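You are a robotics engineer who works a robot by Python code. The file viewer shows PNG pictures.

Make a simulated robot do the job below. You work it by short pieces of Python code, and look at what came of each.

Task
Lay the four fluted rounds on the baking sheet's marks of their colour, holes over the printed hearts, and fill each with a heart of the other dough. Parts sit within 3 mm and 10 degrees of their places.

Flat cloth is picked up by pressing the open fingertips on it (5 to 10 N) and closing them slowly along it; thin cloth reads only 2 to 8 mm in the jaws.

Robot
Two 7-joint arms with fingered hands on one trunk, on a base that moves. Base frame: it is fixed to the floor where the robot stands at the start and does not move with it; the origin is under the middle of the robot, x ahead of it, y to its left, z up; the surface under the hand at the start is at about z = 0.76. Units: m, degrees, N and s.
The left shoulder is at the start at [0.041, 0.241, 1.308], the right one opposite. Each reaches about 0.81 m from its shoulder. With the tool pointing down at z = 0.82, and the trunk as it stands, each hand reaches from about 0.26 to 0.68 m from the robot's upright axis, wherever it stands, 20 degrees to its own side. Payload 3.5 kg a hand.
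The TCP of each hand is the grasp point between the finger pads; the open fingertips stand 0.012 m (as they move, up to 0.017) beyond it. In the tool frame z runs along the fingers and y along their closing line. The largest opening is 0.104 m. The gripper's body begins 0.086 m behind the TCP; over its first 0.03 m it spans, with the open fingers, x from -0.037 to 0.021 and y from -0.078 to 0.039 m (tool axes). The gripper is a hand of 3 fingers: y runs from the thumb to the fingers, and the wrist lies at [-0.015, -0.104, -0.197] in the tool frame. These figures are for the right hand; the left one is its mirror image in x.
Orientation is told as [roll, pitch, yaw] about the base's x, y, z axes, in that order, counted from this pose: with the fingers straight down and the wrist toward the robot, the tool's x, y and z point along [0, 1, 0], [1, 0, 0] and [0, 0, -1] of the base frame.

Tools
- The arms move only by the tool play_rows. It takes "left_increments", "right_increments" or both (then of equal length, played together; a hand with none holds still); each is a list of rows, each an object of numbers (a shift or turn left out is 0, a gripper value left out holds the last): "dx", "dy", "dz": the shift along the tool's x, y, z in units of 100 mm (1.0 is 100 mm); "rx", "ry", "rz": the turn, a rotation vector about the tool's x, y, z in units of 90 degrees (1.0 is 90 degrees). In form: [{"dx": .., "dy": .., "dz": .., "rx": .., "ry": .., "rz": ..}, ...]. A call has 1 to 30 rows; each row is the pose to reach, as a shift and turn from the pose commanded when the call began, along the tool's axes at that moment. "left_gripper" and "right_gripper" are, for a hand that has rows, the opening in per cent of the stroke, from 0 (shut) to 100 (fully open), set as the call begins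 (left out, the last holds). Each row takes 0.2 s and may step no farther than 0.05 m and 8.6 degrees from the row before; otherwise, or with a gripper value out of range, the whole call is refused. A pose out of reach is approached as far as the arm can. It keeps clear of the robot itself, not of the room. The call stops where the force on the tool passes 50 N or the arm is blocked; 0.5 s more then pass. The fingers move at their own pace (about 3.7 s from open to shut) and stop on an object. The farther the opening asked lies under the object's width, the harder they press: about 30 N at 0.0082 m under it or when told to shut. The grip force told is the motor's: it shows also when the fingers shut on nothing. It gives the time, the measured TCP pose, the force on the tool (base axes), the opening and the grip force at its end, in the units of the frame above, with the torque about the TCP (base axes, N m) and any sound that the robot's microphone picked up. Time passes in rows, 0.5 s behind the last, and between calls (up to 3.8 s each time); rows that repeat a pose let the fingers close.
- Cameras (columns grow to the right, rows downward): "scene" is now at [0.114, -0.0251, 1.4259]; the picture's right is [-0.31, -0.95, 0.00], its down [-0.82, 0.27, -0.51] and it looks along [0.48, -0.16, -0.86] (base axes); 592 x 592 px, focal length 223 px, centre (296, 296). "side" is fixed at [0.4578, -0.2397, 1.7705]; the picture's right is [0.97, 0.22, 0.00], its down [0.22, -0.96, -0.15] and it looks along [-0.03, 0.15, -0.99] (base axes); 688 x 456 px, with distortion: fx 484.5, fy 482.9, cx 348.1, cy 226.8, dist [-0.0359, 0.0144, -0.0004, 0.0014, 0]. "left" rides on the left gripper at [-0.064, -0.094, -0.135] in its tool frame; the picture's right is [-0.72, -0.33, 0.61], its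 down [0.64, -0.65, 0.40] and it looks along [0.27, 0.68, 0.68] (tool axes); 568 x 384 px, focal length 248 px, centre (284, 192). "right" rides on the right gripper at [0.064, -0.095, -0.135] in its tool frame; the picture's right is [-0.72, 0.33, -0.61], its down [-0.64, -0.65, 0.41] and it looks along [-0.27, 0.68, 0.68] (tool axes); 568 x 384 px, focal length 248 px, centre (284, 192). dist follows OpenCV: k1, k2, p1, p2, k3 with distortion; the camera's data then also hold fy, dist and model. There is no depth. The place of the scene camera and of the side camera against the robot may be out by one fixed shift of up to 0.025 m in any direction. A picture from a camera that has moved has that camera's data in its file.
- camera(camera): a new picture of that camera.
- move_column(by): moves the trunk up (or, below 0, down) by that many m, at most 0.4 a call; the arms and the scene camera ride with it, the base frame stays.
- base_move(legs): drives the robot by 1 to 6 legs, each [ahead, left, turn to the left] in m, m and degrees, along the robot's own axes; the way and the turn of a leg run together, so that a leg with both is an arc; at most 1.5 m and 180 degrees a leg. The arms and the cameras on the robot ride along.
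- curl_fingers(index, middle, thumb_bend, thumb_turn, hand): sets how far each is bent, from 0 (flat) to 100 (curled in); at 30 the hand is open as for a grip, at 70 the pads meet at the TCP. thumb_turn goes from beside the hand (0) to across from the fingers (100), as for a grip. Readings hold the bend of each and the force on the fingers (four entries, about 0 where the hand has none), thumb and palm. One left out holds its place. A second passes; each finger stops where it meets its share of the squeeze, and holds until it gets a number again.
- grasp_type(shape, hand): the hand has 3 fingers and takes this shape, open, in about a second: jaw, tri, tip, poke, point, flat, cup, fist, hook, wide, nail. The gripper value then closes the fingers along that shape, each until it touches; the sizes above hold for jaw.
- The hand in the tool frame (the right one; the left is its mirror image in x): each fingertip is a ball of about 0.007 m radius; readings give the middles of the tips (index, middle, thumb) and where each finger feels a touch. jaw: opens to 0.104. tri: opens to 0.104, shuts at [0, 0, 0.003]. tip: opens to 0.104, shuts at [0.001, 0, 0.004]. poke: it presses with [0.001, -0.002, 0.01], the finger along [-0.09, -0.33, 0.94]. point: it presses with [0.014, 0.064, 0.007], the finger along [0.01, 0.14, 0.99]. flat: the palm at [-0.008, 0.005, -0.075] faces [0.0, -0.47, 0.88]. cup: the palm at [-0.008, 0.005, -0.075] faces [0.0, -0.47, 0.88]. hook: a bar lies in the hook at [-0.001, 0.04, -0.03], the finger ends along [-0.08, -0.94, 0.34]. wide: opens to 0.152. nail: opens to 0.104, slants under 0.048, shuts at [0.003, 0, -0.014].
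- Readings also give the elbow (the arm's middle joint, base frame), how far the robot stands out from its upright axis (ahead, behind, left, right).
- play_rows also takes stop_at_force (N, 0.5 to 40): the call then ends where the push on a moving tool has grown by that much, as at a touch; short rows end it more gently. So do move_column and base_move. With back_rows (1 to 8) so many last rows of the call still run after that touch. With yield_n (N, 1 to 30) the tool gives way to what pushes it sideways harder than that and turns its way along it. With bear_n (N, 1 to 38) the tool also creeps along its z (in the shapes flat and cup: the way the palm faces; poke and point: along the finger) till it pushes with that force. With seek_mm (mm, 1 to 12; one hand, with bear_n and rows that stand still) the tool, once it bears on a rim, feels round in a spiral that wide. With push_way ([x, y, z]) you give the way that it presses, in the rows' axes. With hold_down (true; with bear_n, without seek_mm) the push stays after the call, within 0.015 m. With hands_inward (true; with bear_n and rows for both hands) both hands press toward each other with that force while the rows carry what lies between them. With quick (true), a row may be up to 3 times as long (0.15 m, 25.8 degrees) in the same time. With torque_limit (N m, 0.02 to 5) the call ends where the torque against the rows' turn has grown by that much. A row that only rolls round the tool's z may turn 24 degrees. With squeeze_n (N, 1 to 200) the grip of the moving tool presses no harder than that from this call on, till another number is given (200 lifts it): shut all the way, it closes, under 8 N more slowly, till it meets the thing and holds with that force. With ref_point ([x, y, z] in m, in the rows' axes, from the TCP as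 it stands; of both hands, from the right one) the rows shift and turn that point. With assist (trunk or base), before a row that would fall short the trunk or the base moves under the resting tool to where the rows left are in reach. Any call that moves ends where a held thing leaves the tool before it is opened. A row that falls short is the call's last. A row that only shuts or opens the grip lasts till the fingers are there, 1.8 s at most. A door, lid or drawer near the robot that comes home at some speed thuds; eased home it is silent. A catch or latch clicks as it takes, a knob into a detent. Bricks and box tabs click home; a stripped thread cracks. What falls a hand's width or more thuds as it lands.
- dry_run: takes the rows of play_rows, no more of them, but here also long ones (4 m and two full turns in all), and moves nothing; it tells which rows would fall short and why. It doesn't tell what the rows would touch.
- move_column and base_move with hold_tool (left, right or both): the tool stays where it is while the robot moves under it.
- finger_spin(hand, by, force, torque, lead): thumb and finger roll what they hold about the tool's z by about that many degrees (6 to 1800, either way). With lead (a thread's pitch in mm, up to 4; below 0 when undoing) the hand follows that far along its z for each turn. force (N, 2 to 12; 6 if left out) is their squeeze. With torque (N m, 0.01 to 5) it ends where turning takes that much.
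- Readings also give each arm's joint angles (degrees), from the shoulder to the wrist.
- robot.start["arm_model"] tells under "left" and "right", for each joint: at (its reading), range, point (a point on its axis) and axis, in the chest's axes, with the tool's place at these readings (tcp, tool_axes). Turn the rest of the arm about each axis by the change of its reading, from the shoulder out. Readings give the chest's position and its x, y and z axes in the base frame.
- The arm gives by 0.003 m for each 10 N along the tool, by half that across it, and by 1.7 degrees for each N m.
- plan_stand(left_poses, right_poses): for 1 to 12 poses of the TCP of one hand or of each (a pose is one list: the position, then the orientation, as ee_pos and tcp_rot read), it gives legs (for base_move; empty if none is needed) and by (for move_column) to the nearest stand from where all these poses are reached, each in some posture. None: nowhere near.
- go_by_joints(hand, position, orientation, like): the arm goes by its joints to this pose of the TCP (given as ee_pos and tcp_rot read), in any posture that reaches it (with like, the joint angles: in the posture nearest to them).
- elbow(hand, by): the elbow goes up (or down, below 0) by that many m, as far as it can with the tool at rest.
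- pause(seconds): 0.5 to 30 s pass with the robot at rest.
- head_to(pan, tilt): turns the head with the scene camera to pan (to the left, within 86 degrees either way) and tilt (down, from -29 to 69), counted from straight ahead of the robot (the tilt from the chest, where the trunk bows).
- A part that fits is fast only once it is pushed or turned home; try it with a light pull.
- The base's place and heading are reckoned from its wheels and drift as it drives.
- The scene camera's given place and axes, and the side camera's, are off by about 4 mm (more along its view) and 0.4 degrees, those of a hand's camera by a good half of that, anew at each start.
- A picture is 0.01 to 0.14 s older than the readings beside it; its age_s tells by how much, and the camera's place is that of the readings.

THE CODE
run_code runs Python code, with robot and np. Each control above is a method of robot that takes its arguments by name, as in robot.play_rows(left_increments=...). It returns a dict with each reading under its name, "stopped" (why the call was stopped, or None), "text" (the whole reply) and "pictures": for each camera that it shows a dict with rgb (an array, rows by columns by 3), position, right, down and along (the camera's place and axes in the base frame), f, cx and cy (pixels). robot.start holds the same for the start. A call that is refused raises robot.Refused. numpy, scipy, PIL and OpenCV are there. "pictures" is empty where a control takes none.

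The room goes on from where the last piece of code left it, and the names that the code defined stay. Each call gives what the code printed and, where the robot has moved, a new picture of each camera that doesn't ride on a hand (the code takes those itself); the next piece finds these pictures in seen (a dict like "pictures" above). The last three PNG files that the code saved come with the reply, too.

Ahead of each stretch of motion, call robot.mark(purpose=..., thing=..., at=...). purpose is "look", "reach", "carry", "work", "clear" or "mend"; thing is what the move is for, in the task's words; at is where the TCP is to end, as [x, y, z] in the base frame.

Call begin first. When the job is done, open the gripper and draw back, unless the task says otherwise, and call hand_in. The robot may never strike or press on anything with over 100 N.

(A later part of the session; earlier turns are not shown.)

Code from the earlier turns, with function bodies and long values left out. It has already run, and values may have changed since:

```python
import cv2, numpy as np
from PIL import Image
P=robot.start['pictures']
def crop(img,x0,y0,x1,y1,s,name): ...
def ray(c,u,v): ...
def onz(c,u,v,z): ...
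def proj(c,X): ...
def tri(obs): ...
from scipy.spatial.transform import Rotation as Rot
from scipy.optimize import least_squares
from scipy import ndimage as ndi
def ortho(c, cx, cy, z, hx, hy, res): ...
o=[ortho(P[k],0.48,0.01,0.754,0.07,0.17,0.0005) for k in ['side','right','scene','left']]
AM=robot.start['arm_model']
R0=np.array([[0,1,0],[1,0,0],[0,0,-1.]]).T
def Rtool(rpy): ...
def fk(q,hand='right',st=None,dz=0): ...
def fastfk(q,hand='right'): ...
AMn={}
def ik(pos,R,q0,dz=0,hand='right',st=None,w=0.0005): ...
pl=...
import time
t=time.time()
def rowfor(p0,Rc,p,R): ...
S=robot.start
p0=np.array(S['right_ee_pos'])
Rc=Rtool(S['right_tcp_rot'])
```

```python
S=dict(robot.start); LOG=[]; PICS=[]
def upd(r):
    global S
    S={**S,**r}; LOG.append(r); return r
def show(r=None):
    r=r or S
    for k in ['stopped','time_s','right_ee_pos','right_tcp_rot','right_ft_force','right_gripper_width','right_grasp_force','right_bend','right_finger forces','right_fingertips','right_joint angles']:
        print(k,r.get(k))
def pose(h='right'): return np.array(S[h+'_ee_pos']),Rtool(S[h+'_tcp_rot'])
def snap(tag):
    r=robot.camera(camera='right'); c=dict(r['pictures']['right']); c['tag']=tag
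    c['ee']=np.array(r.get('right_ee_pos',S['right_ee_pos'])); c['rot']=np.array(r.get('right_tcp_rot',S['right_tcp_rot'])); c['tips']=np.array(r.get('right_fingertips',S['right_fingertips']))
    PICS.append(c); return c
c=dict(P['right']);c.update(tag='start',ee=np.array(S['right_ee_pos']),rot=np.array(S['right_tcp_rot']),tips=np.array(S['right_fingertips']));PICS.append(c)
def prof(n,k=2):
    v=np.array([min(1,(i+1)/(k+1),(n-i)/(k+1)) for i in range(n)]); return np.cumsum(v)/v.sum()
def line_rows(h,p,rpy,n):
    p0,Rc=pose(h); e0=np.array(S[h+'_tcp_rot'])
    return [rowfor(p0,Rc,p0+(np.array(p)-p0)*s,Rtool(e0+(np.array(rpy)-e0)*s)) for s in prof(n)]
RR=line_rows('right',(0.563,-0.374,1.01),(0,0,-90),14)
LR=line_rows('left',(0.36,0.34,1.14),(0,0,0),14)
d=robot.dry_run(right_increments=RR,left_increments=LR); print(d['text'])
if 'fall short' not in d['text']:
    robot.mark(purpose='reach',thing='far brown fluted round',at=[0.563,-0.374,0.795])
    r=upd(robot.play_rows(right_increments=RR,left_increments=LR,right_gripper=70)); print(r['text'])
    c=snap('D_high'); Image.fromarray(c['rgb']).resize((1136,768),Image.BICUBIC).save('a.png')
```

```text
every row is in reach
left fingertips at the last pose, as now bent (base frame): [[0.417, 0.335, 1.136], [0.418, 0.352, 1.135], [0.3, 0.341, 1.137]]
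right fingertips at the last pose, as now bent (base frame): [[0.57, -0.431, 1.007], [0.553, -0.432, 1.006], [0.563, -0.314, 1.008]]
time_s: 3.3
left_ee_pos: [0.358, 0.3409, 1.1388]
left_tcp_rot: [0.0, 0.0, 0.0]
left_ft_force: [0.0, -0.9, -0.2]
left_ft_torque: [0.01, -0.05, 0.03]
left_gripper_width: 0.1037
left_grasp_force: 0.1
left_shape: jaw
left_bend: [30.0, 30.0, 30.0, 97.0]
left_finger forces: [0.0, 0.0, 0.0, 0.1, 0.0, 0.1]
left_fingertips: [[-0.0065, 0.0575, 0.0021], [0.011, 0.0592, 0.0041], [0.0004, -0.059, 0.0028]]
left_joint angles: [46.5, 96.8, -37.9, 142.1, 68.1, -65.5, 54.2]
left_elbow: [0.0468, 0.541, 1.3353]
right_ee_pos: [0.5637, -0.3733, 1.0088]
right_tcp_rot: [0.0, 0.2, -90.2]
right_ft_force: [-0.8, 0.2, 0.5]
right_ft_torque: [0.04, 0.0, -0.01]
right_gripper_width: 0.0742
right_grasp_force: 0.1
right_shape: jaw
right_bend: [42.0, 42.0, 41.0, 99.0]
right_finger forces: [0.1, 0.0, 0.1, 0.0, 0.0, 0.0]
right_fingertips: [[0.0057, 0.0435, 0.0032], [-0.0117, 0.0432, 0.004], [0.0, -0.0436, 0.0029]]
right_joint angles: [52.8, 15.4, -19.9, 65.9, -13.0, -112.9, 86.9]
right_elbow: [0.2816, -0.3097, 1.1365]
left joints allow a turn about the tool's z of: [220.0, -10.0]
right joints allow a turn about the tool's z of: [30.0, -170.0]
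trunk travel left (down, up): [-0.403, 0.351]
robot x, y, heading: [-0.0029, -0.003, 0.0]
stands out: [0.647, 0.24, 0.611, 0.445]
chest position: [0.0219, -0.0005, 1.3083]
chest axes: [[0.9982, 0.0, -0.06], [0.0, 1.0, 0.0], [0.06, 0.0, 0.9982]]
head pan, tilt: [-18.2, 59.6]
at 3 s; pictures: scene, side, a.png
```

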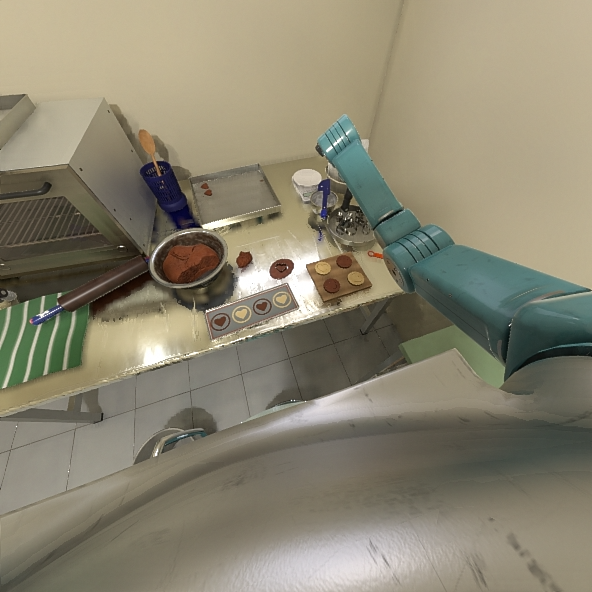

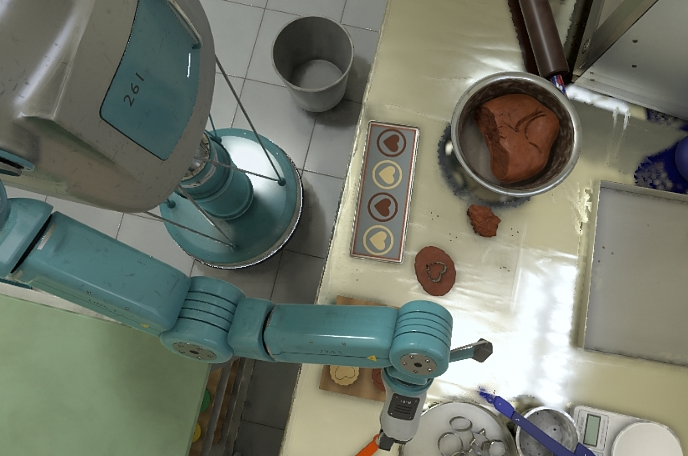

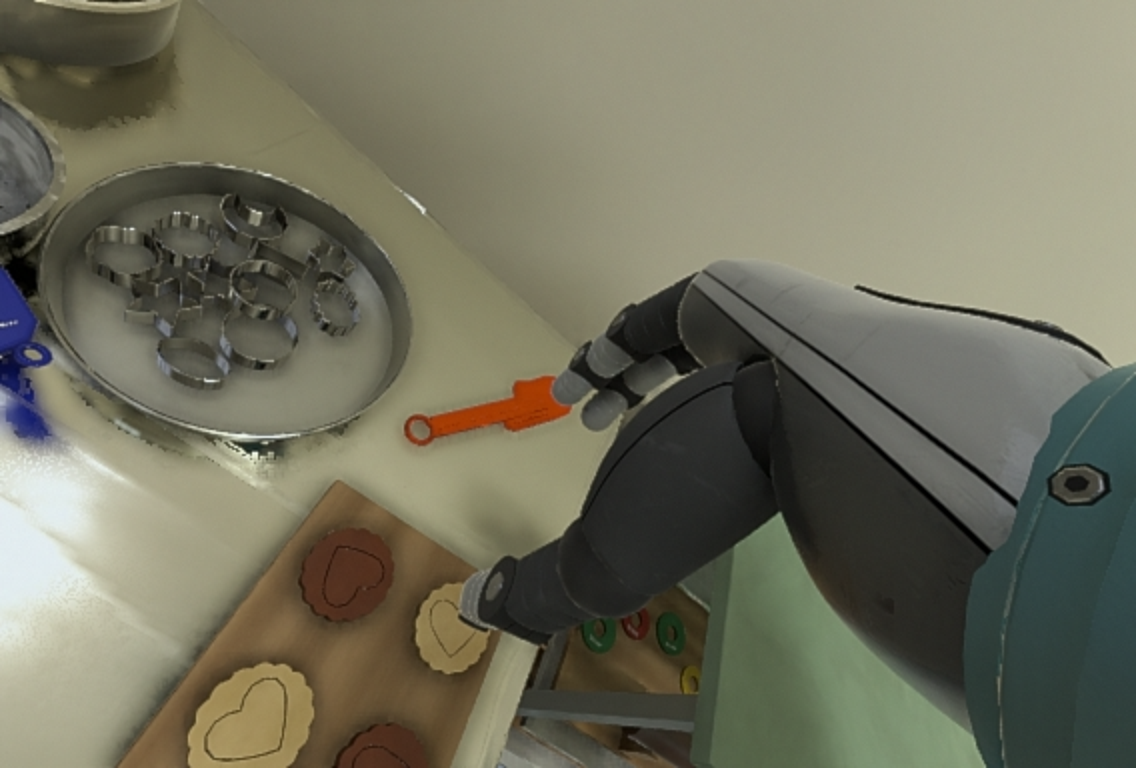

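```python
print(tri([(PICS[0],518/2-.5,355/2-.5),(PICS[1],347/2-.5,574/2-.5)]))
r=upd(robot.move_column(by=-0.16)); print(r['text'])
c=snap('D_mid'); Image.fromarray(c['rgb']).resize((1136,768),Image.BICUBIC).save('a.png')
print({k:v for k,v in c.items() if k!='rgb'})
print(robot.camera(camera='right')['text'])
```

```text
(array([ 0.56568153, -0.37130822,  0.78229946]), [array([0.9, 0.5]), array([-1. ,  1.5])])
time_s: 5.9
left_ee_pos: [0.3749, 0.3422, 0.953]
left_tcp_rot: [0.2, 4.8, 0.0]
left_ft_force: [-0.2, -0.6, -0.5]
left_ft_torque: [0.02, 0.01, 0.0]
left_gripper_width: 0.1037
left_grasp_force: 0.1
left_shape: jaw
left_bend: [30.0, 30.0, 30.0, 97.0]
left_finger forces: [0.0, 0.1, 0.0, 0.0, 0.1, 0.0]
left_fingertips: [[-0.0065, 0.0575, 0.0021], [0.011, 0.0592, 0.0041], [0.0004, -0.059, 0.0028]]
left_joint angles: [38.3, 103.2, -30.4, 144.0, 68.5, -59.5, 56.7]
left_elbow: [0.0775, 0.5359, 1.2046]
right_ee_pos: [0.5632, -0.3729, 0.8523]
right_tcp_rot: [0.2, 0.1, -90.2]
right_ft_force: [0.0, 0.4, -0.3]
right_ft_torque: [0.0, -0.04, -0.01]
right_gripper_width: 0.0742
right_grasp_force: 0.0
right_shape: jaw
right_bend: [42.0, 42.0, 41.0, 99.0]
right_finger forces: [0.0, 0.0, 0.0, 0.0, 0.1, 0.0]
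right_fingertips: [[0.0057, 0.0435, 0.0032], [-0.0117, 0.0432, 0.004], [0.0, -0.0436, 0.0029]]
right_joint angles: [49.2, 5.4, -1.2, 81.9, -35.4, -114.4, 70.8]
right_elbow: [0.2948, -0.2686, 0.9307]
trunk travel left (down, up): [-0.243, 0.511]
robot x, y, heading: [-0.003, -0.003, 0.0]
stands out: [0.646, 0.24, 0.61, 0.445]
chest position: [0.0624, 0.0006, 1.1486]
chest axes: [[0.9842, 0.0, -0.1768], [0.0, 1.0, 0.0], [0.1768, 0.0, 0.9842]]
head pan, tilt: [-18.2, 59.6]
the left hand was carried 0.016 m aside
{'position': array([ 0.6278, -0.2803,  0.9884]), 'right': array([-0.7219, -0.3273,  0.6098]), 'down': array([-0.6389,  0.654 , -0.4052]), 'along': array([-0.2661, -0.682 , -0.6812]), 'f': 247.6, 'cx': 284.0, 'cy': 192.0, 'age_s': 0.075, 'tag': 'D_mid', 'ee': array([ 0.5632, -0.3729,  0.8523]), 'rot': array([  0.2,   0.1, -90.2]), 'tips': array([[ 0.0057,  0.0435,  0.0032],
       [-0.0117,  0.0432,  0.004 ],
       [ 0.    , -0.0436,  0.0029]])}
taken
at 6 s; pictures: scene, side, a.png
```

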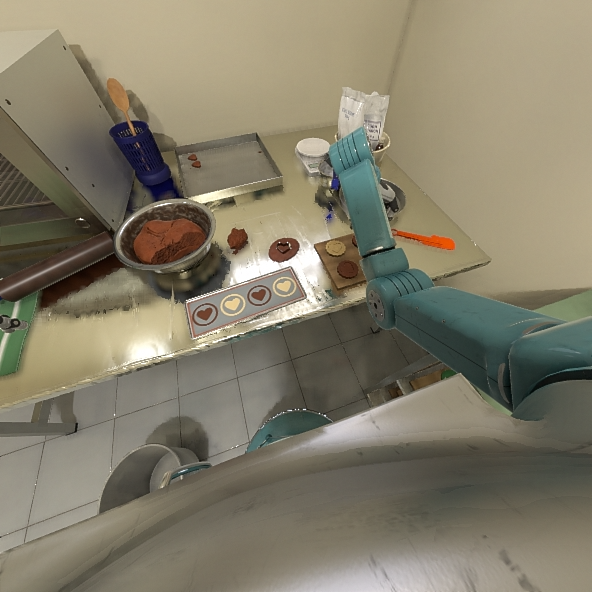

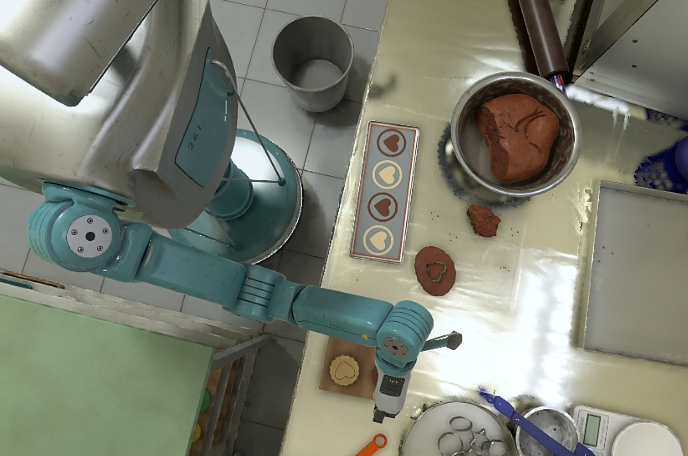

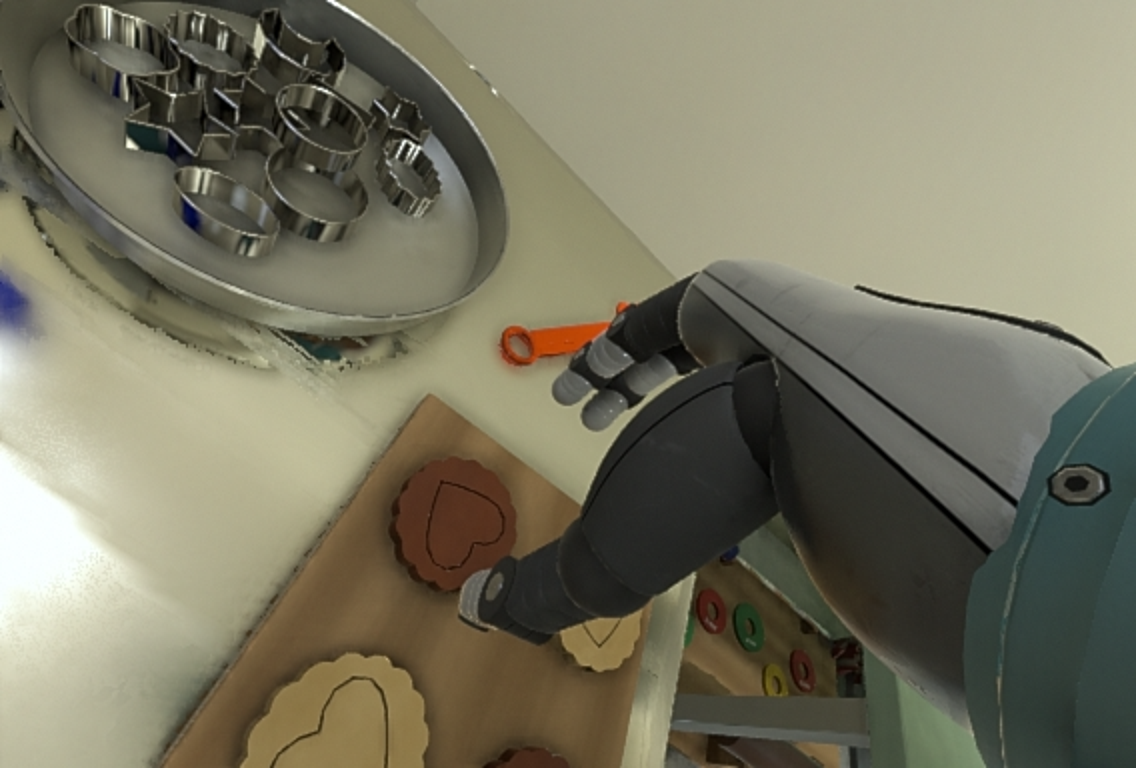

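```python
o=[ortho(c,0.5657,-0.372,0.782,0.04,0.04,0.00016) for c in PICS]
o2=[ortho(c,0.561,-0.283,0.782,0.04,0.04,0.00016) for c in PICS]
Image.fromarray(np.vstack([np.hstack(o),np.hstack(o2)])).save('a.png')
def view(c,x0,y0,x1,y1,s,curves=(),name=None,gain=1):
    im=cv2.resize(np.clip(c['rgb'][y0:y1,x0:x1].astype(float)*gain,0,255).astype(np.uint8),None,fx=s,fy=s,interpolation=cv2.INTER_CUBIC)
    for uv,col in curves:
        for u,v in uv: cv2.circle(im,(int(round((u-x0+.5)*s-.5)),int(round((v-y0+.5)*s-.5))),1,col,-1)
    if name: Image.fromarray(im).save(name)
    return im
def ball(c,X,r=0.007):
    d=X-c['position'];d/=np.linalg.norm(d);a=np.cross(d,[0,0,1]);a/=np.linalg.norm(a);b=np.cross(d,a);t=np.linspace(0,2*np.pi,40)[:,None]
    return proj(c,X+r*(np.cos(t)*a+np.sin(t)*b))
c=PICS[-1]
view(c,180,150,340,330,6,[(ball(c,c['ee']+Rtool(c['rot'])@t),(0,255,0)) for t in c['tips']],'b.png',1.4)
for c in PICS:
    R=Rtool(c['rot']);print(R.T@(c['position']-c['ee']),R.T@c['right'],R.T@c['along'])
for k in ['D','M2','M1','M4']:
    p=np.array(pl[k])+[0,0,0.02]
    q1,e,el=ik(p,Rtool([0,0,30]),[36,34,-11,66,56,-66,-38],0,st=S); ok=[30] if e<0.05 else []
    for sgn in (1,-1):
        q=q1
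        for y in range(30+sgn*10,30+sgn*180,sgn*10):
            q,e,_=ik(p,Rtool([0,0,y]),q,0,st=S)
            if e<0.05: ok.append(y)
            elif ok: break
    print(k,min(ok),max(ok))
```

```text
[ 0.0645     -0.09293827 -0.136438  ] [-0.7201      0.32593136 -0.61256979] [-0.2672      0.68448491  0.67830638]
[ 0.06427288 -0.09430746 -0.13807165] [-0.7200608   0.32547825 -0.61283986] [-0.26782087  0.68441061  0.67821509]
[ 0.06475049 -0.09306233 -0.13571259] [-0.71861812  0.3287531  -0.61288689] [-0.26608982  0.68411258  0.67908235]
D -140 90
M2 -50 200
M1 -70 200
M4 -40 140
at 6 s; pictures: a.png, b.png
```

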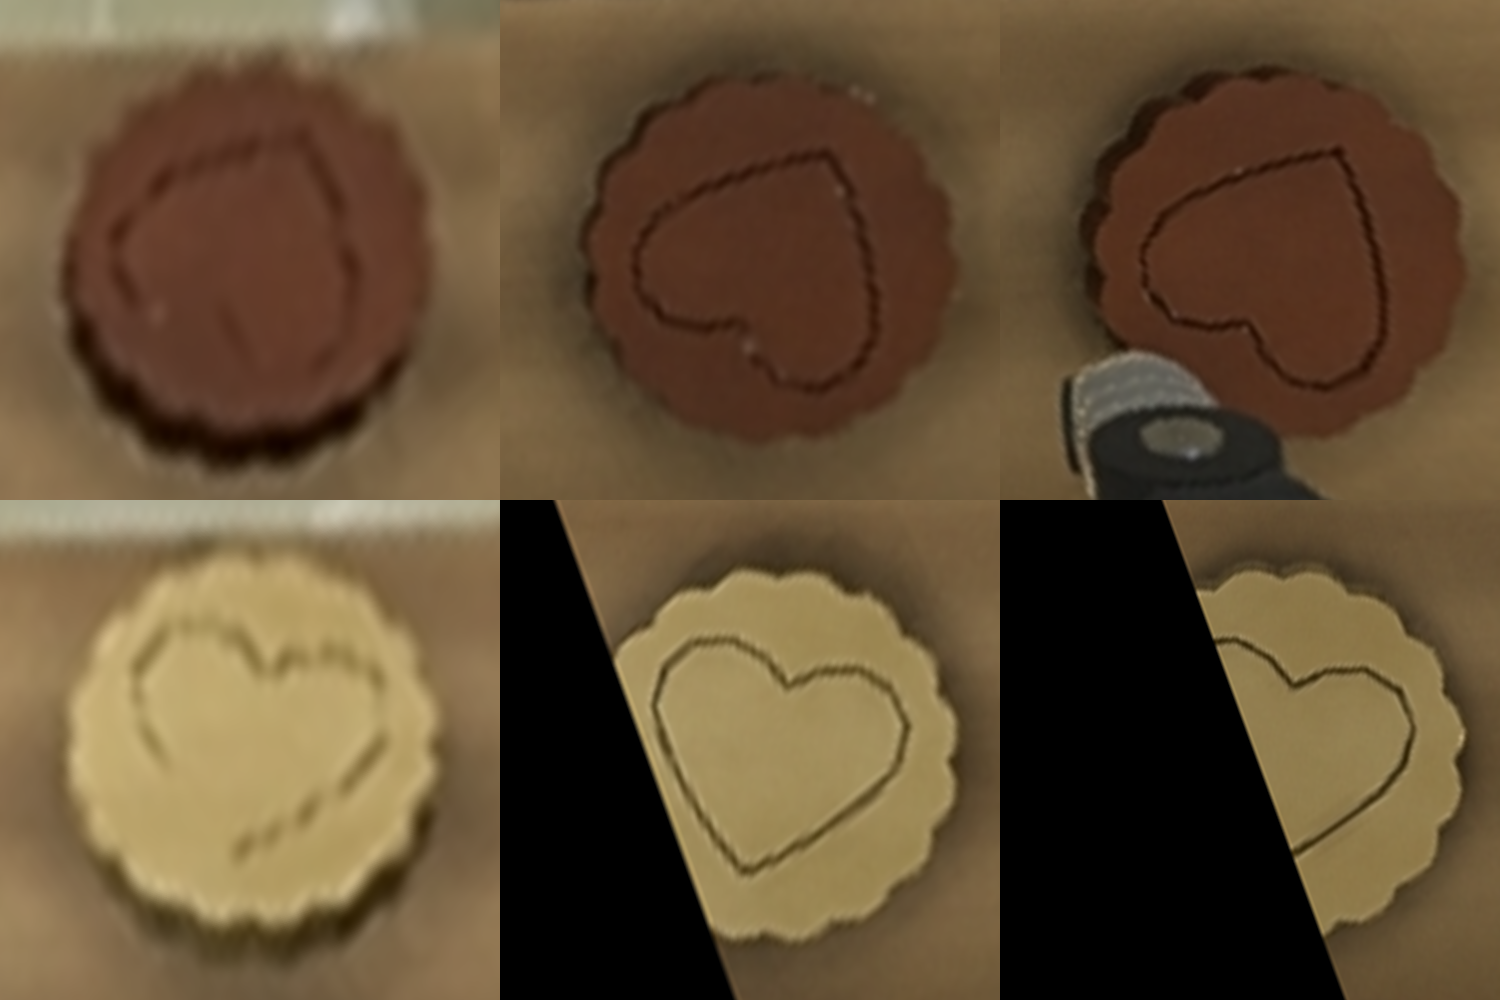

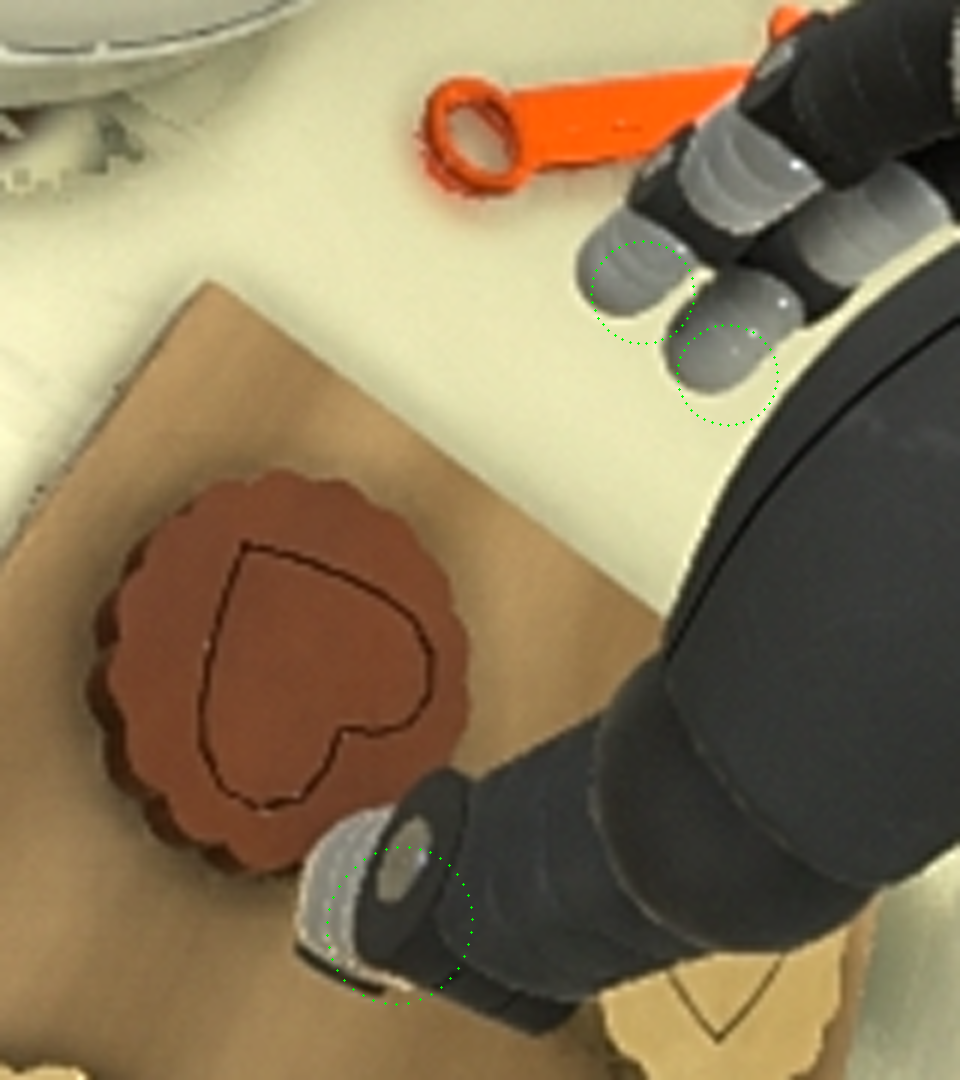

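```python
# local frame: u along the heart's tip, v to its left; origin at the round's centre; mm
half=np.array([(-10.3,0),(-14,5.3),(-15.5,11.5),(-13.3,17),(-8,20.3),(-1,20.0),(4,16.8),(12,9.5),(20.2,0)],float)
def heartpoly(half): return np.vstack([half[::-1],(half*[1,-1])[1:-1]])
def dens(poly,step=0.7):
    out=[];nr=[]
    for a,b in zip(poly,np.roll(poly,-1,0)):
        n=max(1,int(round(np.linalg.norm(b-a)/step))); t=(b-a)/np.linalg.norm(b-a)
        for s in (np.arange(n)+.5)/n: out.append(a+(b-a)*s); nr.append([t[1],-t[0]])
    return np.array(out),np.array(nr)
def r2(a): a=np.radians(a);return np.array([[np.cos(a),-np.sin(a)],[np.sin(a),np.cos(a)]])
def toW(pts,ps): return np.c_[pts@r2(ps[3]).T/1000+np.array(ps[:2]),np.full(len(pts),ps[2])]
def rays(c,uv):
    uv=np.asarray(uv,float);fx=c['f'];fy=c.get('fy',fx)
    if 'dist' in c:
        K=np.array([[fx,0,c['cx']],[0,fy,c['cy']],[0,0,1.]]);xy=cv2.undistortPoints(uv[:,None].copy(),K,np.array(c['dist'],float))[:,0]
    else: xy=(uv-[c['cx'],c['cy']])/[fx,fy]
    return c['along']+xy[:,:1]*c['right']+xy[:,1:]*c['down']
def toL(c,uv,ps):
    d=rays(c,uv);X=c['position']+d*((ps[2]-c['position'][2])/d[:,2:]); return (X[:,:2]-ps[:2])@r2(ps[3])*1000
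def sdist(pts,poly):
    a=poly;b=np.roll(poly,-1,0);e=b-a;w=pts[:,None]-a[None]
    t=np.clip((w*e).sum(-1)/(e*e).sum(-1),0,1);d=np.linalg.norm(w-t[...,None]*e,axis=-1).min(1)
    y=pts[:,1:2];cr=((a[:,1]<=y)!=(b[:,1]<=y))&(pts[:,:1]<a[:,0]+(y-a[:,1])*e[:,0]/np.where(e[:,1]==0,1e-9,e[:,1]))
    return np.where(cr.sum(1)%2==1,-d,d)
def profiles(c,pts,nr,ps,rng):
    uv=proj(c,toW(pts,ps)); tg=np.c_[-nr[:,1],nr[:,0]]
    t=proj(c,toW(pts+0.1*tg,ps))-uv; n=np.c_[t[:,1],-t[:,0]];n/=np.linalg.norm(n,axis=1)[:,None]
    n*=np.sign(((proj(c,toW(pts+0.1*nr,ps))-uv)*n).sum(1))[:,None]
    s=np.arange(-rng,rng+.01,0.1);G=uv[:,None]+s[None,:,None]*n[:,None]
    I=np.stack([ndi.map_coordinates(c['rgb'][...,k].astype(float),[G[...,1],G[...,0]],order=3,mode='nearest') for k in range(3)],-1)
    H,W=c['rgb'].shape[:2];ins=(G[...,0].min(1)>0)&(G[...,0].max(1)<W-1)&(G[...,1].min(1)>0)&(G[...,1].max(1)<H-1)
    return uv,n,s,I,ins
def valley(c,poly,ps,rng=2.5,thr=0.12):
    pts,nr=dens(poly);uv,n,s,I,ins=profiles(c,pts,nr,ps,rng+1.5);g=ndi.gaussian_filter1d(I@[.5,.4,.1],4,axis=1)
    sc=(np.minimum(g[:,:-30],g[:,30:])-g[:,15:-15])/np.maximum(g[:,:-30],g[:,30:]);k=g[:,15:-15].argmin(1);i=np.arange(len(k))
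    ok=ins&(sc[i,k]>thr)&(k>0)&(k<sc.shape[1]-1)&(I[i,k,0]>1.3*I[i,k,2])&(I[i,k+30,0]>1.3*I[i,k+30,2])
    return (uv+s[k+15][:,None]*n)[ok]
def fit3(c,uv,poly,ps,off=0):
    f=lambda x:sdist(toL(c,uv,np.array([ps[0]+x[0]/1e3,ps[1]+x[1]/1e3,ps[2],ps[3]+x[2]])),poly)-off
    s=least_squares(f,[0,0,0],loss='soft_l1',f_scale=0.3,diff_step=None,x_scale=1);x=s.x
    return np.array([ps[0]+x[0]/1e3,ps[1]+x[1]/1e3,ps[2],ps[3]+x[2]]),np.sqrt(np.mean(s.fun**2))
ob=[[PICS[1],np.array([0.565,-0.375,0.782,-27])],[PICS[2],np.array([0.565,-0.377,0.782,-27])],[PICS[1],np.array([0.560,-0.2865,0.782,167])],[PICS[2],np.array([0.560,-0.2875,0.782,167])]]
for it in range(3):
    D=[]
    for o in ob:
        for _ in range(2):
            uv=valley(o[0],heartpoly(half),o[1]);o[1],e=fit3(o[0],uv,heartpoly(half),o[1])
        D.append(toL(o[0],uv,o[1]));
        if it==2: print(np.round(o[1],4),len(uv),e)
    A=np.vstack(D)
    def f(x):
        h=half+x.reshape(-1,2);h[[0,-1],1]=0
        return np.r_[sdist(A,heartpoly(h)),x*0.1]
    x=least_squares(f,np.zeros(half.size),loss='soft_l1',f_scale=0.3).x;half=half+x.reshape(-1,2);half[[0,-1],1]=0
print(np.round(half,2))
im=np.full((1000,1000,3),255,np.uint8)
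for d,col in zip(D,[(255,0,0),(0,160,0),(0,0,255),(0,0,0)]):
    for p in np.vstack([d,d*[1,-1]]): cv2.circle(im,(int(500+p[1]*22),int(450+p[0]*22)),2,col,-1)
cv2.polylines(im,[np.int32(heartpoly(half)[:,::-1]*22+[500,450])],True,(255,0,255));Image.fromarray(im).save('a.png')
def lortho(c,ps,h=36,res=0.12,polys=(),gain=1):
    g=np.arange(-h,h,res);U,V=np.meshgrid(g,g,indexing='ij');uv=proj(c,toW(np.c_[U.ravel(),V.ravel()],ps)).astype(np.float32).reshape(len(g),len(g),2)
    im=np.clip(cv2.remap(c['rgb'],uv[...,0],uv[...,1],cv2.INTER_CUBIC).astype(float)*gain,0,255).astype(np.uint8)
    for p,col in polys:
        for q in dens(p,1.0)[0]: cv2.circle(im,(int(round((q[1]+h)/res)),int(round((q[0]+h)/res))),1,col,-1)
    return im
circ=lambda r,n=90:r*np.c_[np.cos(np.arange(n)*2*np.pi/n),np.sin(np.arange(n)*2*np.pi/n)]
o=[lortho(c,ps,polys=[(circ(29.5),(0,255,0))],gain=1.3) for c,ps in ob]
Image.fromarray(np.vstack([np.hstack(o[:2]),np.hstack(o[2:])])).save('b.png')
```

```text
[  0.5632  -0.3752   0.782  -28.4751] 164 0.21258372202379644
[  0.5635  -0.3765   0.782  -28.031 ] 173 0.14416938514096728
[  0.5611  -0.2866   0.782  166.7907] 158 0.11449723322287722
[  0.5611  -0.2876   0.782  167.0255] 96 0.07476896472159549
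[[-10.33   0.  ]
 [-13.98   4.64]
 [-15.68  10.54]
 [-13.53  16.58]
 [ -8.4   20.02]
 [ -1.96  19.97]
 [  3.74  16.88]
 [ 13.29   8.65]
 [ 20.41   0.  ]]
at 6 s; pictures: a.png, b.png
```

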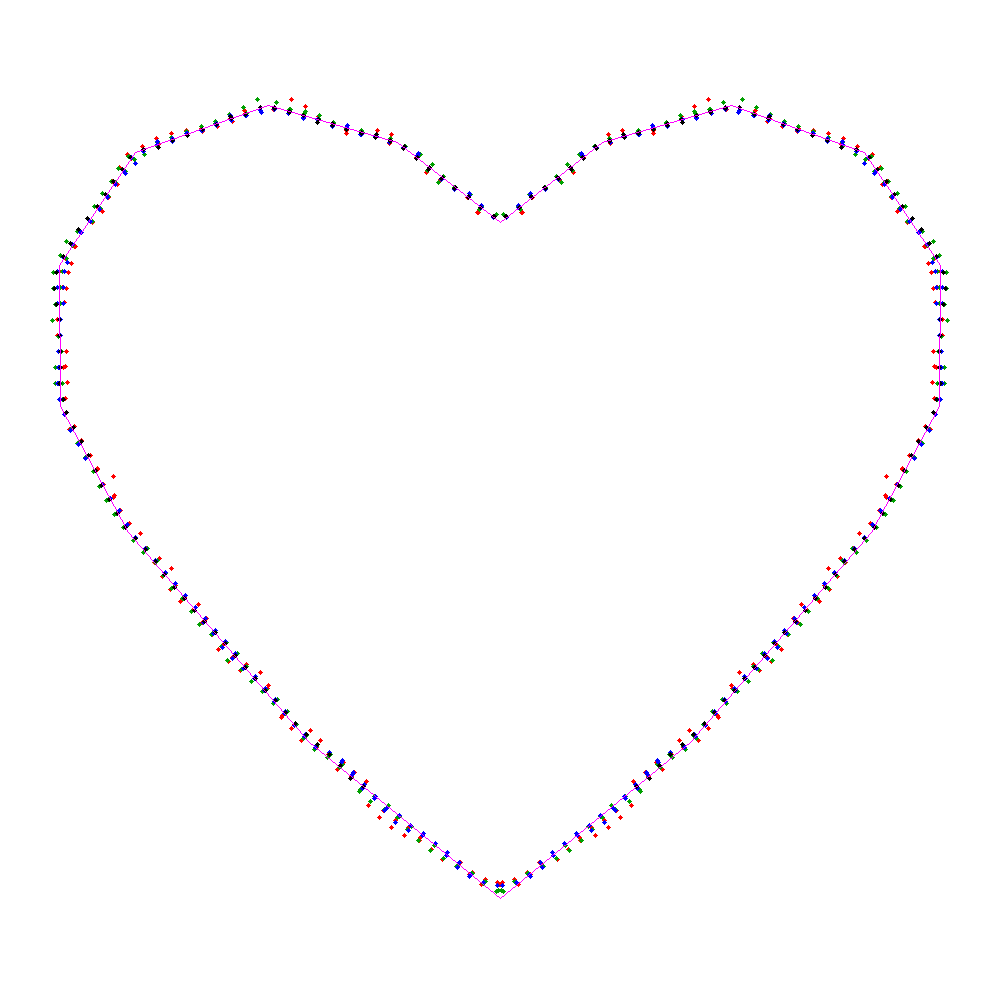

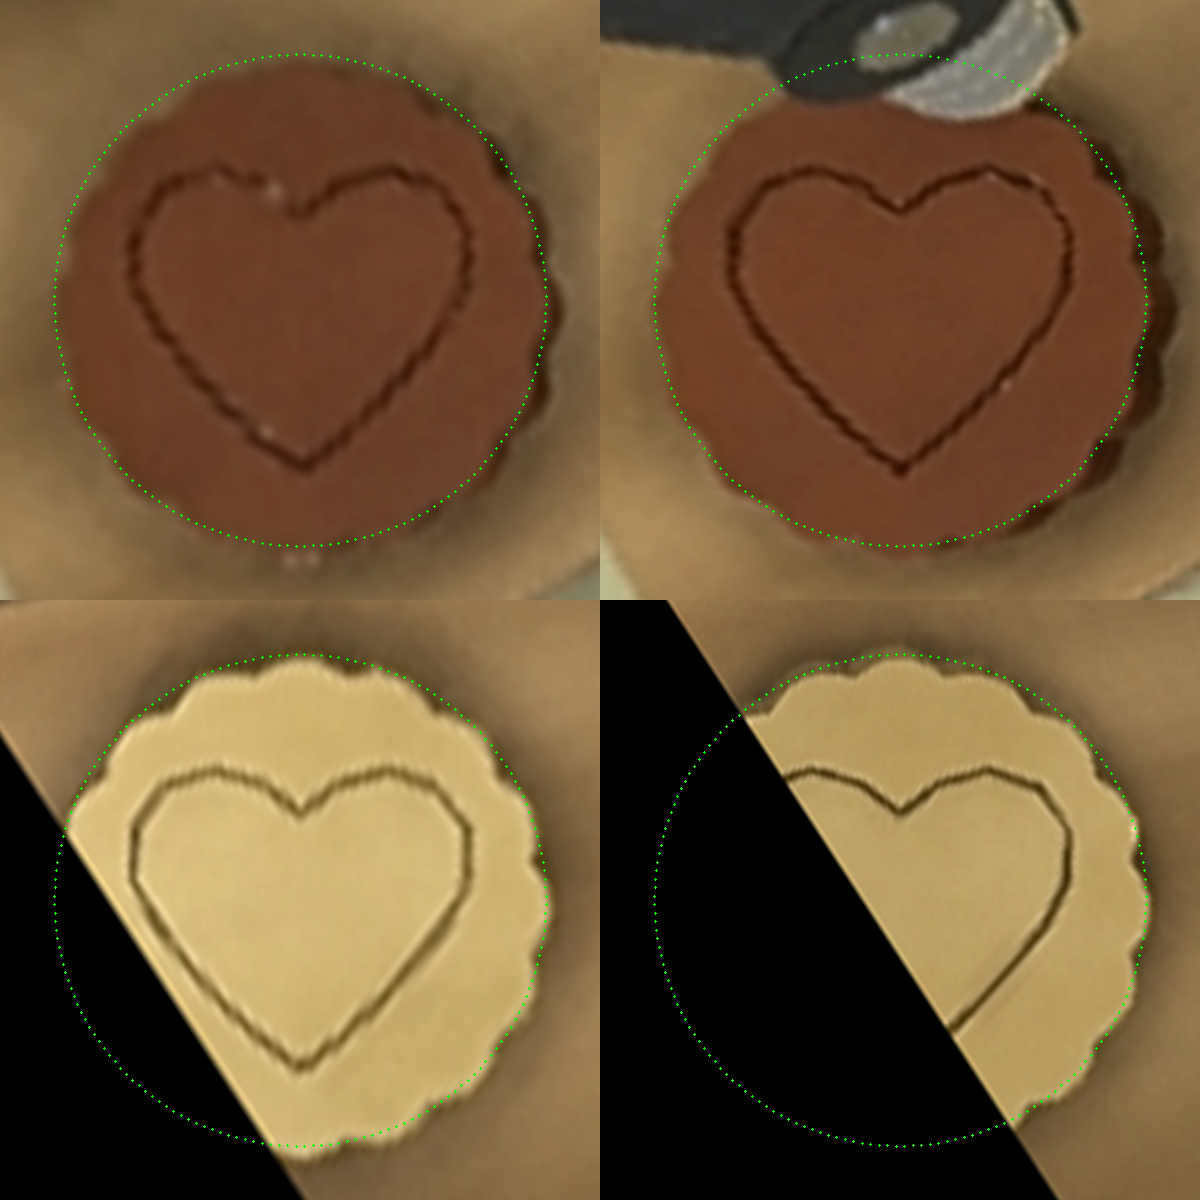

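```python
half=half-[1.1,0]; HP=heartpoly(half)
if (dens(HP)[0]*dens(HP)[1]).sum()<0: HP=HP[::-1]
th=np.arange(128)*2*np.pi/128; RIM=(28.3+1.7*np.abs(np.cos(8*th)))[:,None]*np.c_[np.cos(th),np.sin(th)]
def edge(c,poly,ps,rng=2.5,thr=25,test=None,step=0.7,sel=None):
    pts,nr=dens(poly,step)
    if sel is not None: m=sel(pts,nr);pts,nr=pts[m],nr[m]
    uv,n,s,I,ins=profiles(c,pts,nr,ps,rng+2);g=np.linalg.norm(ndi.gaussian_filter1d(I,5,axis=1,order=1),axis=-1)
    k=g[:,20:-20].argmax(1);i=np.arange(len(k));a=I[i,k];b=I[i,k+40]
    ok=ins&(np.linalg.norm(a-b,axis=1)>thr)&(k>0)&(k<g.shape[1]-41)
    if test is not None: ok&=test(a,b)
    return (uv+s[k+20][:,None]*n)[ok]
warm=lambda a:a[:,0]>1.3*a[:,2]
grey=lambda b:(b[:,0]<1.22*b[:,2])&(b[:,1]>65)
marktest=lambda a,b:warm(a)&grey(b)
Rcam=lambda c:np.array([c['right'],c['down'],c['along']]).T
def mountnom():
    t=np.mean([Rtool(c['rot']).T@(c['position']-c['ee']) for c in PICS],0)
    R=Rot.from_matrix([Rtool(c['rot']).T@Rcam(c) for c in PICS]).mean().as_matrix();return t,R
TM=np.array([0.064,-0.0945,-0.135]);RM=mountnom()[1]
def toolof(c):
    R=Rot.from_matrix(Rcam(c)).as_matrix()@RM.T;return c['position']-R@TM,R
MX=np.zeros(6)
def cor(c,mx=None):
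    mx=MX if mx is None else mx
    p,R=toolof(c);Rc=R@Rot.from_rotvec(np.radians(mx[3:6])).as_matrix()@RM
    return {**c,'position':p+R@(TM+mx[:3]/1000),'right':Rc[:,0],'down':Rc[:,1],'along':Rc[:,2],'cx':c['cx']-.5,'cy':c['cy']-.5}
OBJ={'A':np.array([0.480,-0.285,0.782,221]),'B':np.array([0.561,-0.284,0.782,167]),'C':np.array([0.482,-0.380,0.782,112]),'D':np.array([0.5645,-0.3745,0.782,-28.]),
     'M1':np.array([0.4854,-0.1055,0.768,185]),'M2':np.array([0.479,-0.035,0.768,185]),'M3':np.array([0.473,0.035,0.768,185])}
OBS=[];ims=[]
def track(c,name,kind,ps=None,rngs=(4,2.5,1.5),test=None,sel=None):
    cc=cor(c);ps=(OBJ[name] if ps is None else ps).copy()
    poly={'cut':HP,'print':HP,'ring':circ(32.5),'rim':RIM}[kind]
    for rg in rngs:
        uv=valley(cc,poly,ps,rg,0.06) if kind=='cut' else edge(cc,poly,ps,rg,test=test or marktest,sel=sel)
        ps,e=fit3(cc,uv,poly,ps)
    return ps,uv,e,np.median(sdist(toL(cc,uv,ps),poly))
def dots(c,ps,uv,h=36,res=0.2,gain=1.3,polys=()):
    cc=cor(c);im=lortho(cc,ps,h,res,gain=gain,polys=polys)
    for q in toL(cc,uv,ps): cv2.circle(im,(int(round((q[1]+h)/res)),int(round((q[0]+h)/res))),1,(0,255,255),-1)
    return im
for i,n,k in [(0,'A','cut'),(0,'B','cut'),(0,'C','cut'),(0,'D','cut'),(1,'B','cut'),(1,'C','cut'),(1,'D','cut'),(2,'B','cut'),(2,'D','cut'),(0,'M1','print'),(0,'M2','print'),(0,'M3','print')]:
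    ps,uv,e,m=track(PICS[i],n,k);print(i,n,np.round(ps,4),len(uv),round(e,2),round(m,2));OBS.append((i,n,k,uv));ims.append(dots(PICS[i],ps,uv))
Image.fromarray(np.vstack([np.hstack(ims[j:j+4]) for j in (0,4,8)])).save('a.png')
```

```text
0 A [  0.4808  -0.2865   0.782  216.4949] 137 0.33 -0.16
0 B [  0.5625  -0.2846   0.782  167.1292] 131 0.34 -0.03
0 C [  0.4822  -0.3801   0.782  110.4519] 151 0.33 -0.01
0 D [  0.5667  -0.3736   0.782  -26.7891] 133 0.38 -0.12
1 B [  0.5593  -0.2862   0.782  166.629 ] 174 0.11 -0.02
1 C [  0.4784  -0.382    0.782  111.5738] 123 0.2 -0.0
1 D [  0.5633  -0.3755   0.782  -28.5572] 169 0.2 -0.0
2 B [  0.5595  -0.2872   0.782  166.952 ] 97 0.07 0.0
2 D [  0.5638  -0.3769   0.782  -28.0864] 173 0.14 0.08
0 M1 [ 4.879000e-01 -1.087000e-01  7.680000e-01  1.850682e+02] 172 0.49 -0.42
0 M2 [ 4.821000e-01 -3.790000e-02  7.680000e-01  1.849685e+02] 174 0.65 -0.57
0 M3 [4.761000e-01 3.360000e-02 7.680000e-01 1.835934e+02] 103 0.33 -0.18
at 6 s; pictures: a.png
```

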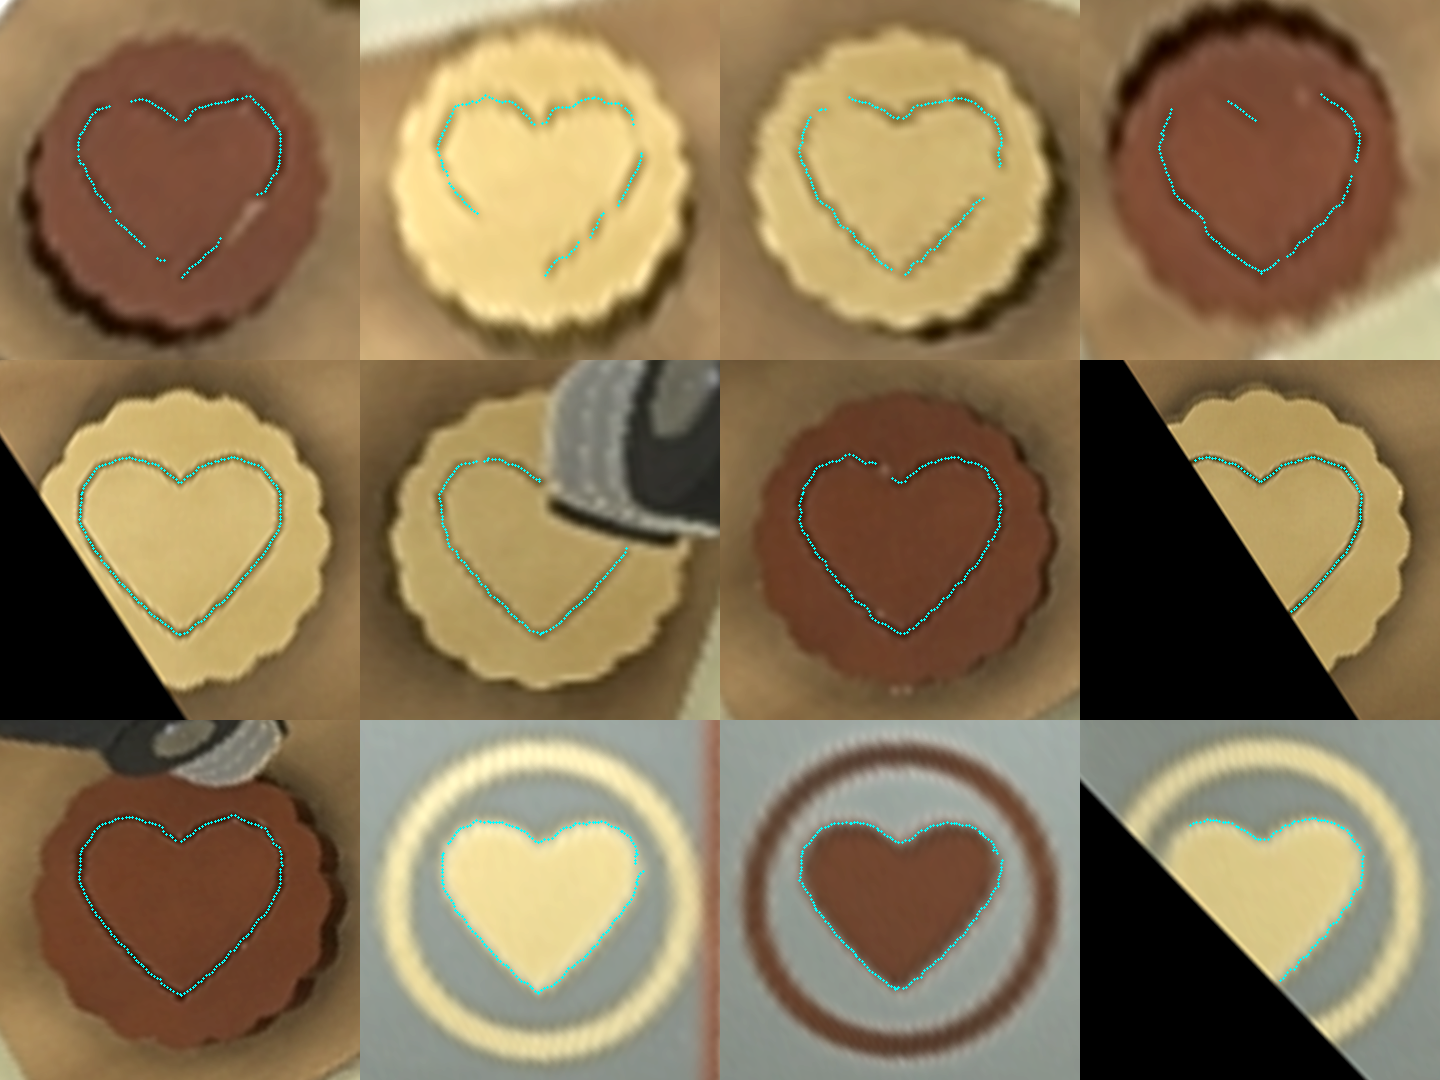

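```python
TIPOBS=[(2,0,(284.1,194.1)),(2,1,(298.9,206.9))]
def bundle(OBS,TIPOBS,zpri=None,verbose=True):
    names=sorted({o[1] for o in OBS}); grp=lambda n:0 if n[0]!='M' else 1
    pics=sorted({o[0] for o in OBS})
    def un(x):
        O={n:OBJ[n]+[x[10+3*j]/1e3,x[11+3*j]/1e3,x[6+grp(n)]/1e3,x[12+3*j]] for j,n in enumerate(names)};return x[:6],O,1+x[8]/100,x[9]
    def f(x):
        mx,O,sc,off=un(x);cs={i:cor(PICS[i],mx) for i in set(pics)|{t[0] for t in TIPOBS}};res=[mx[:3]/2.5,mx[3:]/0.25,[x[8]/2,off/0.5]]
        for i,n,k,uv in OBS:
            c=cs[i];d=sdist(toL(c,uv[::2],O[n]),HP*sc)-(off if k=='print' else 0);px=np.linalg.norm(c['position']-O[n][:3])/c['f']*1000
            res.append(d/px/0.6)
        for i,j,uv in TIPOBS:
            p,R=toolof(PICS[i]);res.append((proj(cs[i],p+R@PICS[i]['tips'][j])-uv)/1.0)
        return np.concatenate(res)
    s=least_squares(f,np.zeros(10+3*len(names)),loss='soft_l1');mx,O,sc,off=un(s.x);sg=np.sqrt(np.diag(np.linalg.pinv(s.jac.T@s.jac)))
    if verbose:
        print('mount',np.round(mx,2),'+-',np.round(sg[:8],2),'scale',sc,'off',off,'tips',np.round(s.fun[-2*len(TIPOBS):],1))
        for n in O: print(n,np.round(O[n],4))
    return mx,O,sc
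np.set_printoptions(suppress=True,linewidth=160)
bundle(OBS,[]) if 0 else None
mx,O,sc=bundle(OBS,TIPOBS);MX=mx;OBJ.update(O)
for c in PICS:
    p,R=toolof(c);print(np.round(p,4),c['ee'],np.round(Rot.from_matrix(R@R0.T).as_euler('xyz',degrees=True),2),c['rot'])
```

```text
mount [-1.68 -2.7  -1.44 -0.27  0.25  0.06] +- [0.94 1.27 1.17 0.05 0.06 0.2  0.92 8.05] scale 0.9902298445767179 off -0.31260142748204356 tips [ 0.7 -0.2 -0.1  0.6]
A [  0.4784  -0.287    0.7866 216.7446]
B [  0.5598  -0.2851   0.7866 166.5544]
C [  0.4795  -0.3799   0.7866 110.661 ]
D [  0.5638  -0.3737   0.7866 -28.1764]
M1 [  0.4865  -0.1094   0.7723 184.6813]
M2 [  0.481   -0.0384   0.7723 184.3569]
M3 [  0.4757   0.0324   0.7723 184.3352]
[ 0.3133 -0.3557  1.0078] [ 0.3117 -0.3562  1.0063] [ 0.03  0.07 -0.04] [0.  0.1 0. ]
[ 0.5639 -0.3735  1.0119] [ 0.5637 -0.3733  1.0088] [  0.01   0.17 -90.27] [  0.    0.2 -90.2]
[ 0.564  -0.3743  0.853 ] [ 0.5632 -0.3729  0.8523] [  0.17   0.16 -90.09] [  0.2   0.1 -90.2]
at 6 s; pictures: none, as the robot has not moved
```

```python
def now():
    return toolof(robot.camera(camera='right')['pictures']['right'])
def rpyof(R): return Rot.from_matrix(R@R0.T).as_euler('xyz',degrees=True)
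def brief():
    p,R=now();print('t',S['time_s'],'stop',S['stopped'],'| tcp',np.round(p,4),np.round(rpyof(R),2),'ee',S['right_ee_pos'],'F',S['right_ft_force'],'w',S['right_gripper_width'],'gf',S['right_grasp_force'],'ff',S['right_finger forces'],'tips',S['right_fingertips'],'q',S['right_joint angles'])
def play(W,dry=False,**kw):
    p0,Rc=now();rows=[rowfor(p0,Rc,p,Rtool([0,0,y]) if np.isscalar(y) else y) for p,y in W]
    if dry: return robot.dry_run(right_increments=rows)['text']
    r=upd(robot.play_rows(right_increments=rows,**kw));brief();return r
def seg(p0,y0,p1,y1,n,k=1): return [(np.array(p0)+(np.array(p1)-p0)*s,y0+(y1-y0)*s) for s in prof(n,k)]
p,R=now()
T=np.array([0.5655,-0.374,0.800])
robot.mark(purpose='reach',thing='far brown fluted round',at=[0.5655,-0.374,0.788])
play(seg(p,-90,T,-90,4))
c=snap('D_low')
r=play([(T-[0,0,0.0015*i],-90) for i in range(1,13)],stop_at_force=2.0);print(r['text'])
c=snap('D_touch')
Image.fromarray(np.hstack([view(c,200,160,360,340,5,gain=1.3) for c in PICS[-2:]])).save('a.png')
```

```text
t 7.0 stop None | tcp [ 0.565  -0.3726  0.7987] [ -0.15   0.03 -89.81] ee [0.5642, -0.3744, 0.7973] F [-0.2, -0.8, -0.3] w 0.0742 gf 0.0 ff [0.0, 0.1, 0.0, 0.0, 0.0, 0.0] tips [[0.0057, 0.0435, 0.0032], [-0.0117, 0.0432, 0.004], [0.0, -0.0436, 0.0029]] q [45.5, 4.4, -0.5, 76.7, -34.9, -107.0, 75.7]
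t 9.4 stop stopped in row 10 (right hand): the force on the tool changed by as much as was asked; the commanded pose now lies on the row's line, as far along as the tool got | tcp [ 0.5651 -0.3739  0.7889] [ -0.16  -0.17 -89.84] ee [0.5653, -0.3743, 0.7889] F [0.9, 0.5, 0.2] w 0.0743 gf 0.2 ff [0.0, 0.6, 0.1, 0.0, 0.0, 0.0] tips [[0.0057, 0.0435, 0.0032], [-0.011, 0.0437, 0.0046], [0.0, -0.0436, 0.0029]] q [45.1, 4.3, -0.3, 75.4, -34.8, -105.5, 76.5]
time_s: 9.4
left_ee_pos: [0.3757, 0.341, 0.9525]
left_tcp_rot: [0.2, 4.9, -0.1]
left_ft_force: [-0.2, 0.8, -0.3]
left_ft_torque: [-0.01, 0.0, 0.01]
left_gripper_width: 0.1037
left_grasp_force: 0.0
left_shape: jaw
left_bend: [30.0, 30.0, 30.0, 97.0]
left_finger forces: [0.1, 0.1, 0.0, 0.0, 0.1, 0.0]
left_fingertips: [[-0.0065, 0.0575, 0.0021], [0.011, 0.0592, 0.0041], [0.0004, -0.059, 0.0028]]
left_joint angles: [38.2, 103.1, -30.5, 144.0, 68.4, -59.5, 56.7]
left_elbow: [0.0792, 0.5368, 1.206]
right_ee_pos: [0.5653, -0.3743, 0.7889]
right_tcp_rot: [-0.1, -0.2, -89.9]
right_ft_force: [0.9, 0.5, 0.2]
right_ft_torque: [-0.02, 0.0, 0.05]
right_gripper_width: 0.0743
right_grasp_force: 0.2
right_shape: jaw
right_bend: [42.0, 42.0, 41.0, 99.0]
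right_finger forces: [0.0, 0.6, 0.1, 0.0, 0.0, 0.0]
right_fingertips: [[0.0057, 0.0435, 0.0032], [-0.011, 0.0437, 0.0046], [0.0, -0.0436, 0.0029]]
right_touch: [-, [-0.0074, 0.0441, 0.0122], -]
right_joint angles: [45.1, 4.3, -0.3, 75.4, -34.8, -105.5, 76.5]
right_elbow: [0.2797, -0.2619, 0.9125]
right joints allow a turn about the tool's z of: [50.0, -180.0]
trunk travel left (down, up): [-0.243, 0.511]
robot x, y, heading: [-0.0029, -0.003, 0.0]
stands out: [0.647, 0.24, 0.61, 0.446]
chest position: [0.0628, 0.0006, 1.1484]
chest axes: [[0.9842, 0.0, -0.1773], [0.0, 1.0, 0.0], [0.1773, 0.0, 0.9842]]
head pan, tilt: [-18.2, 59.6]
stopped in row 10 (right hand): the force on the tool changed by as much as was asked; the commanded pose now lies on the row's line, as far along as the tool got
at 9 s; pictures: scene, side, a.png
```

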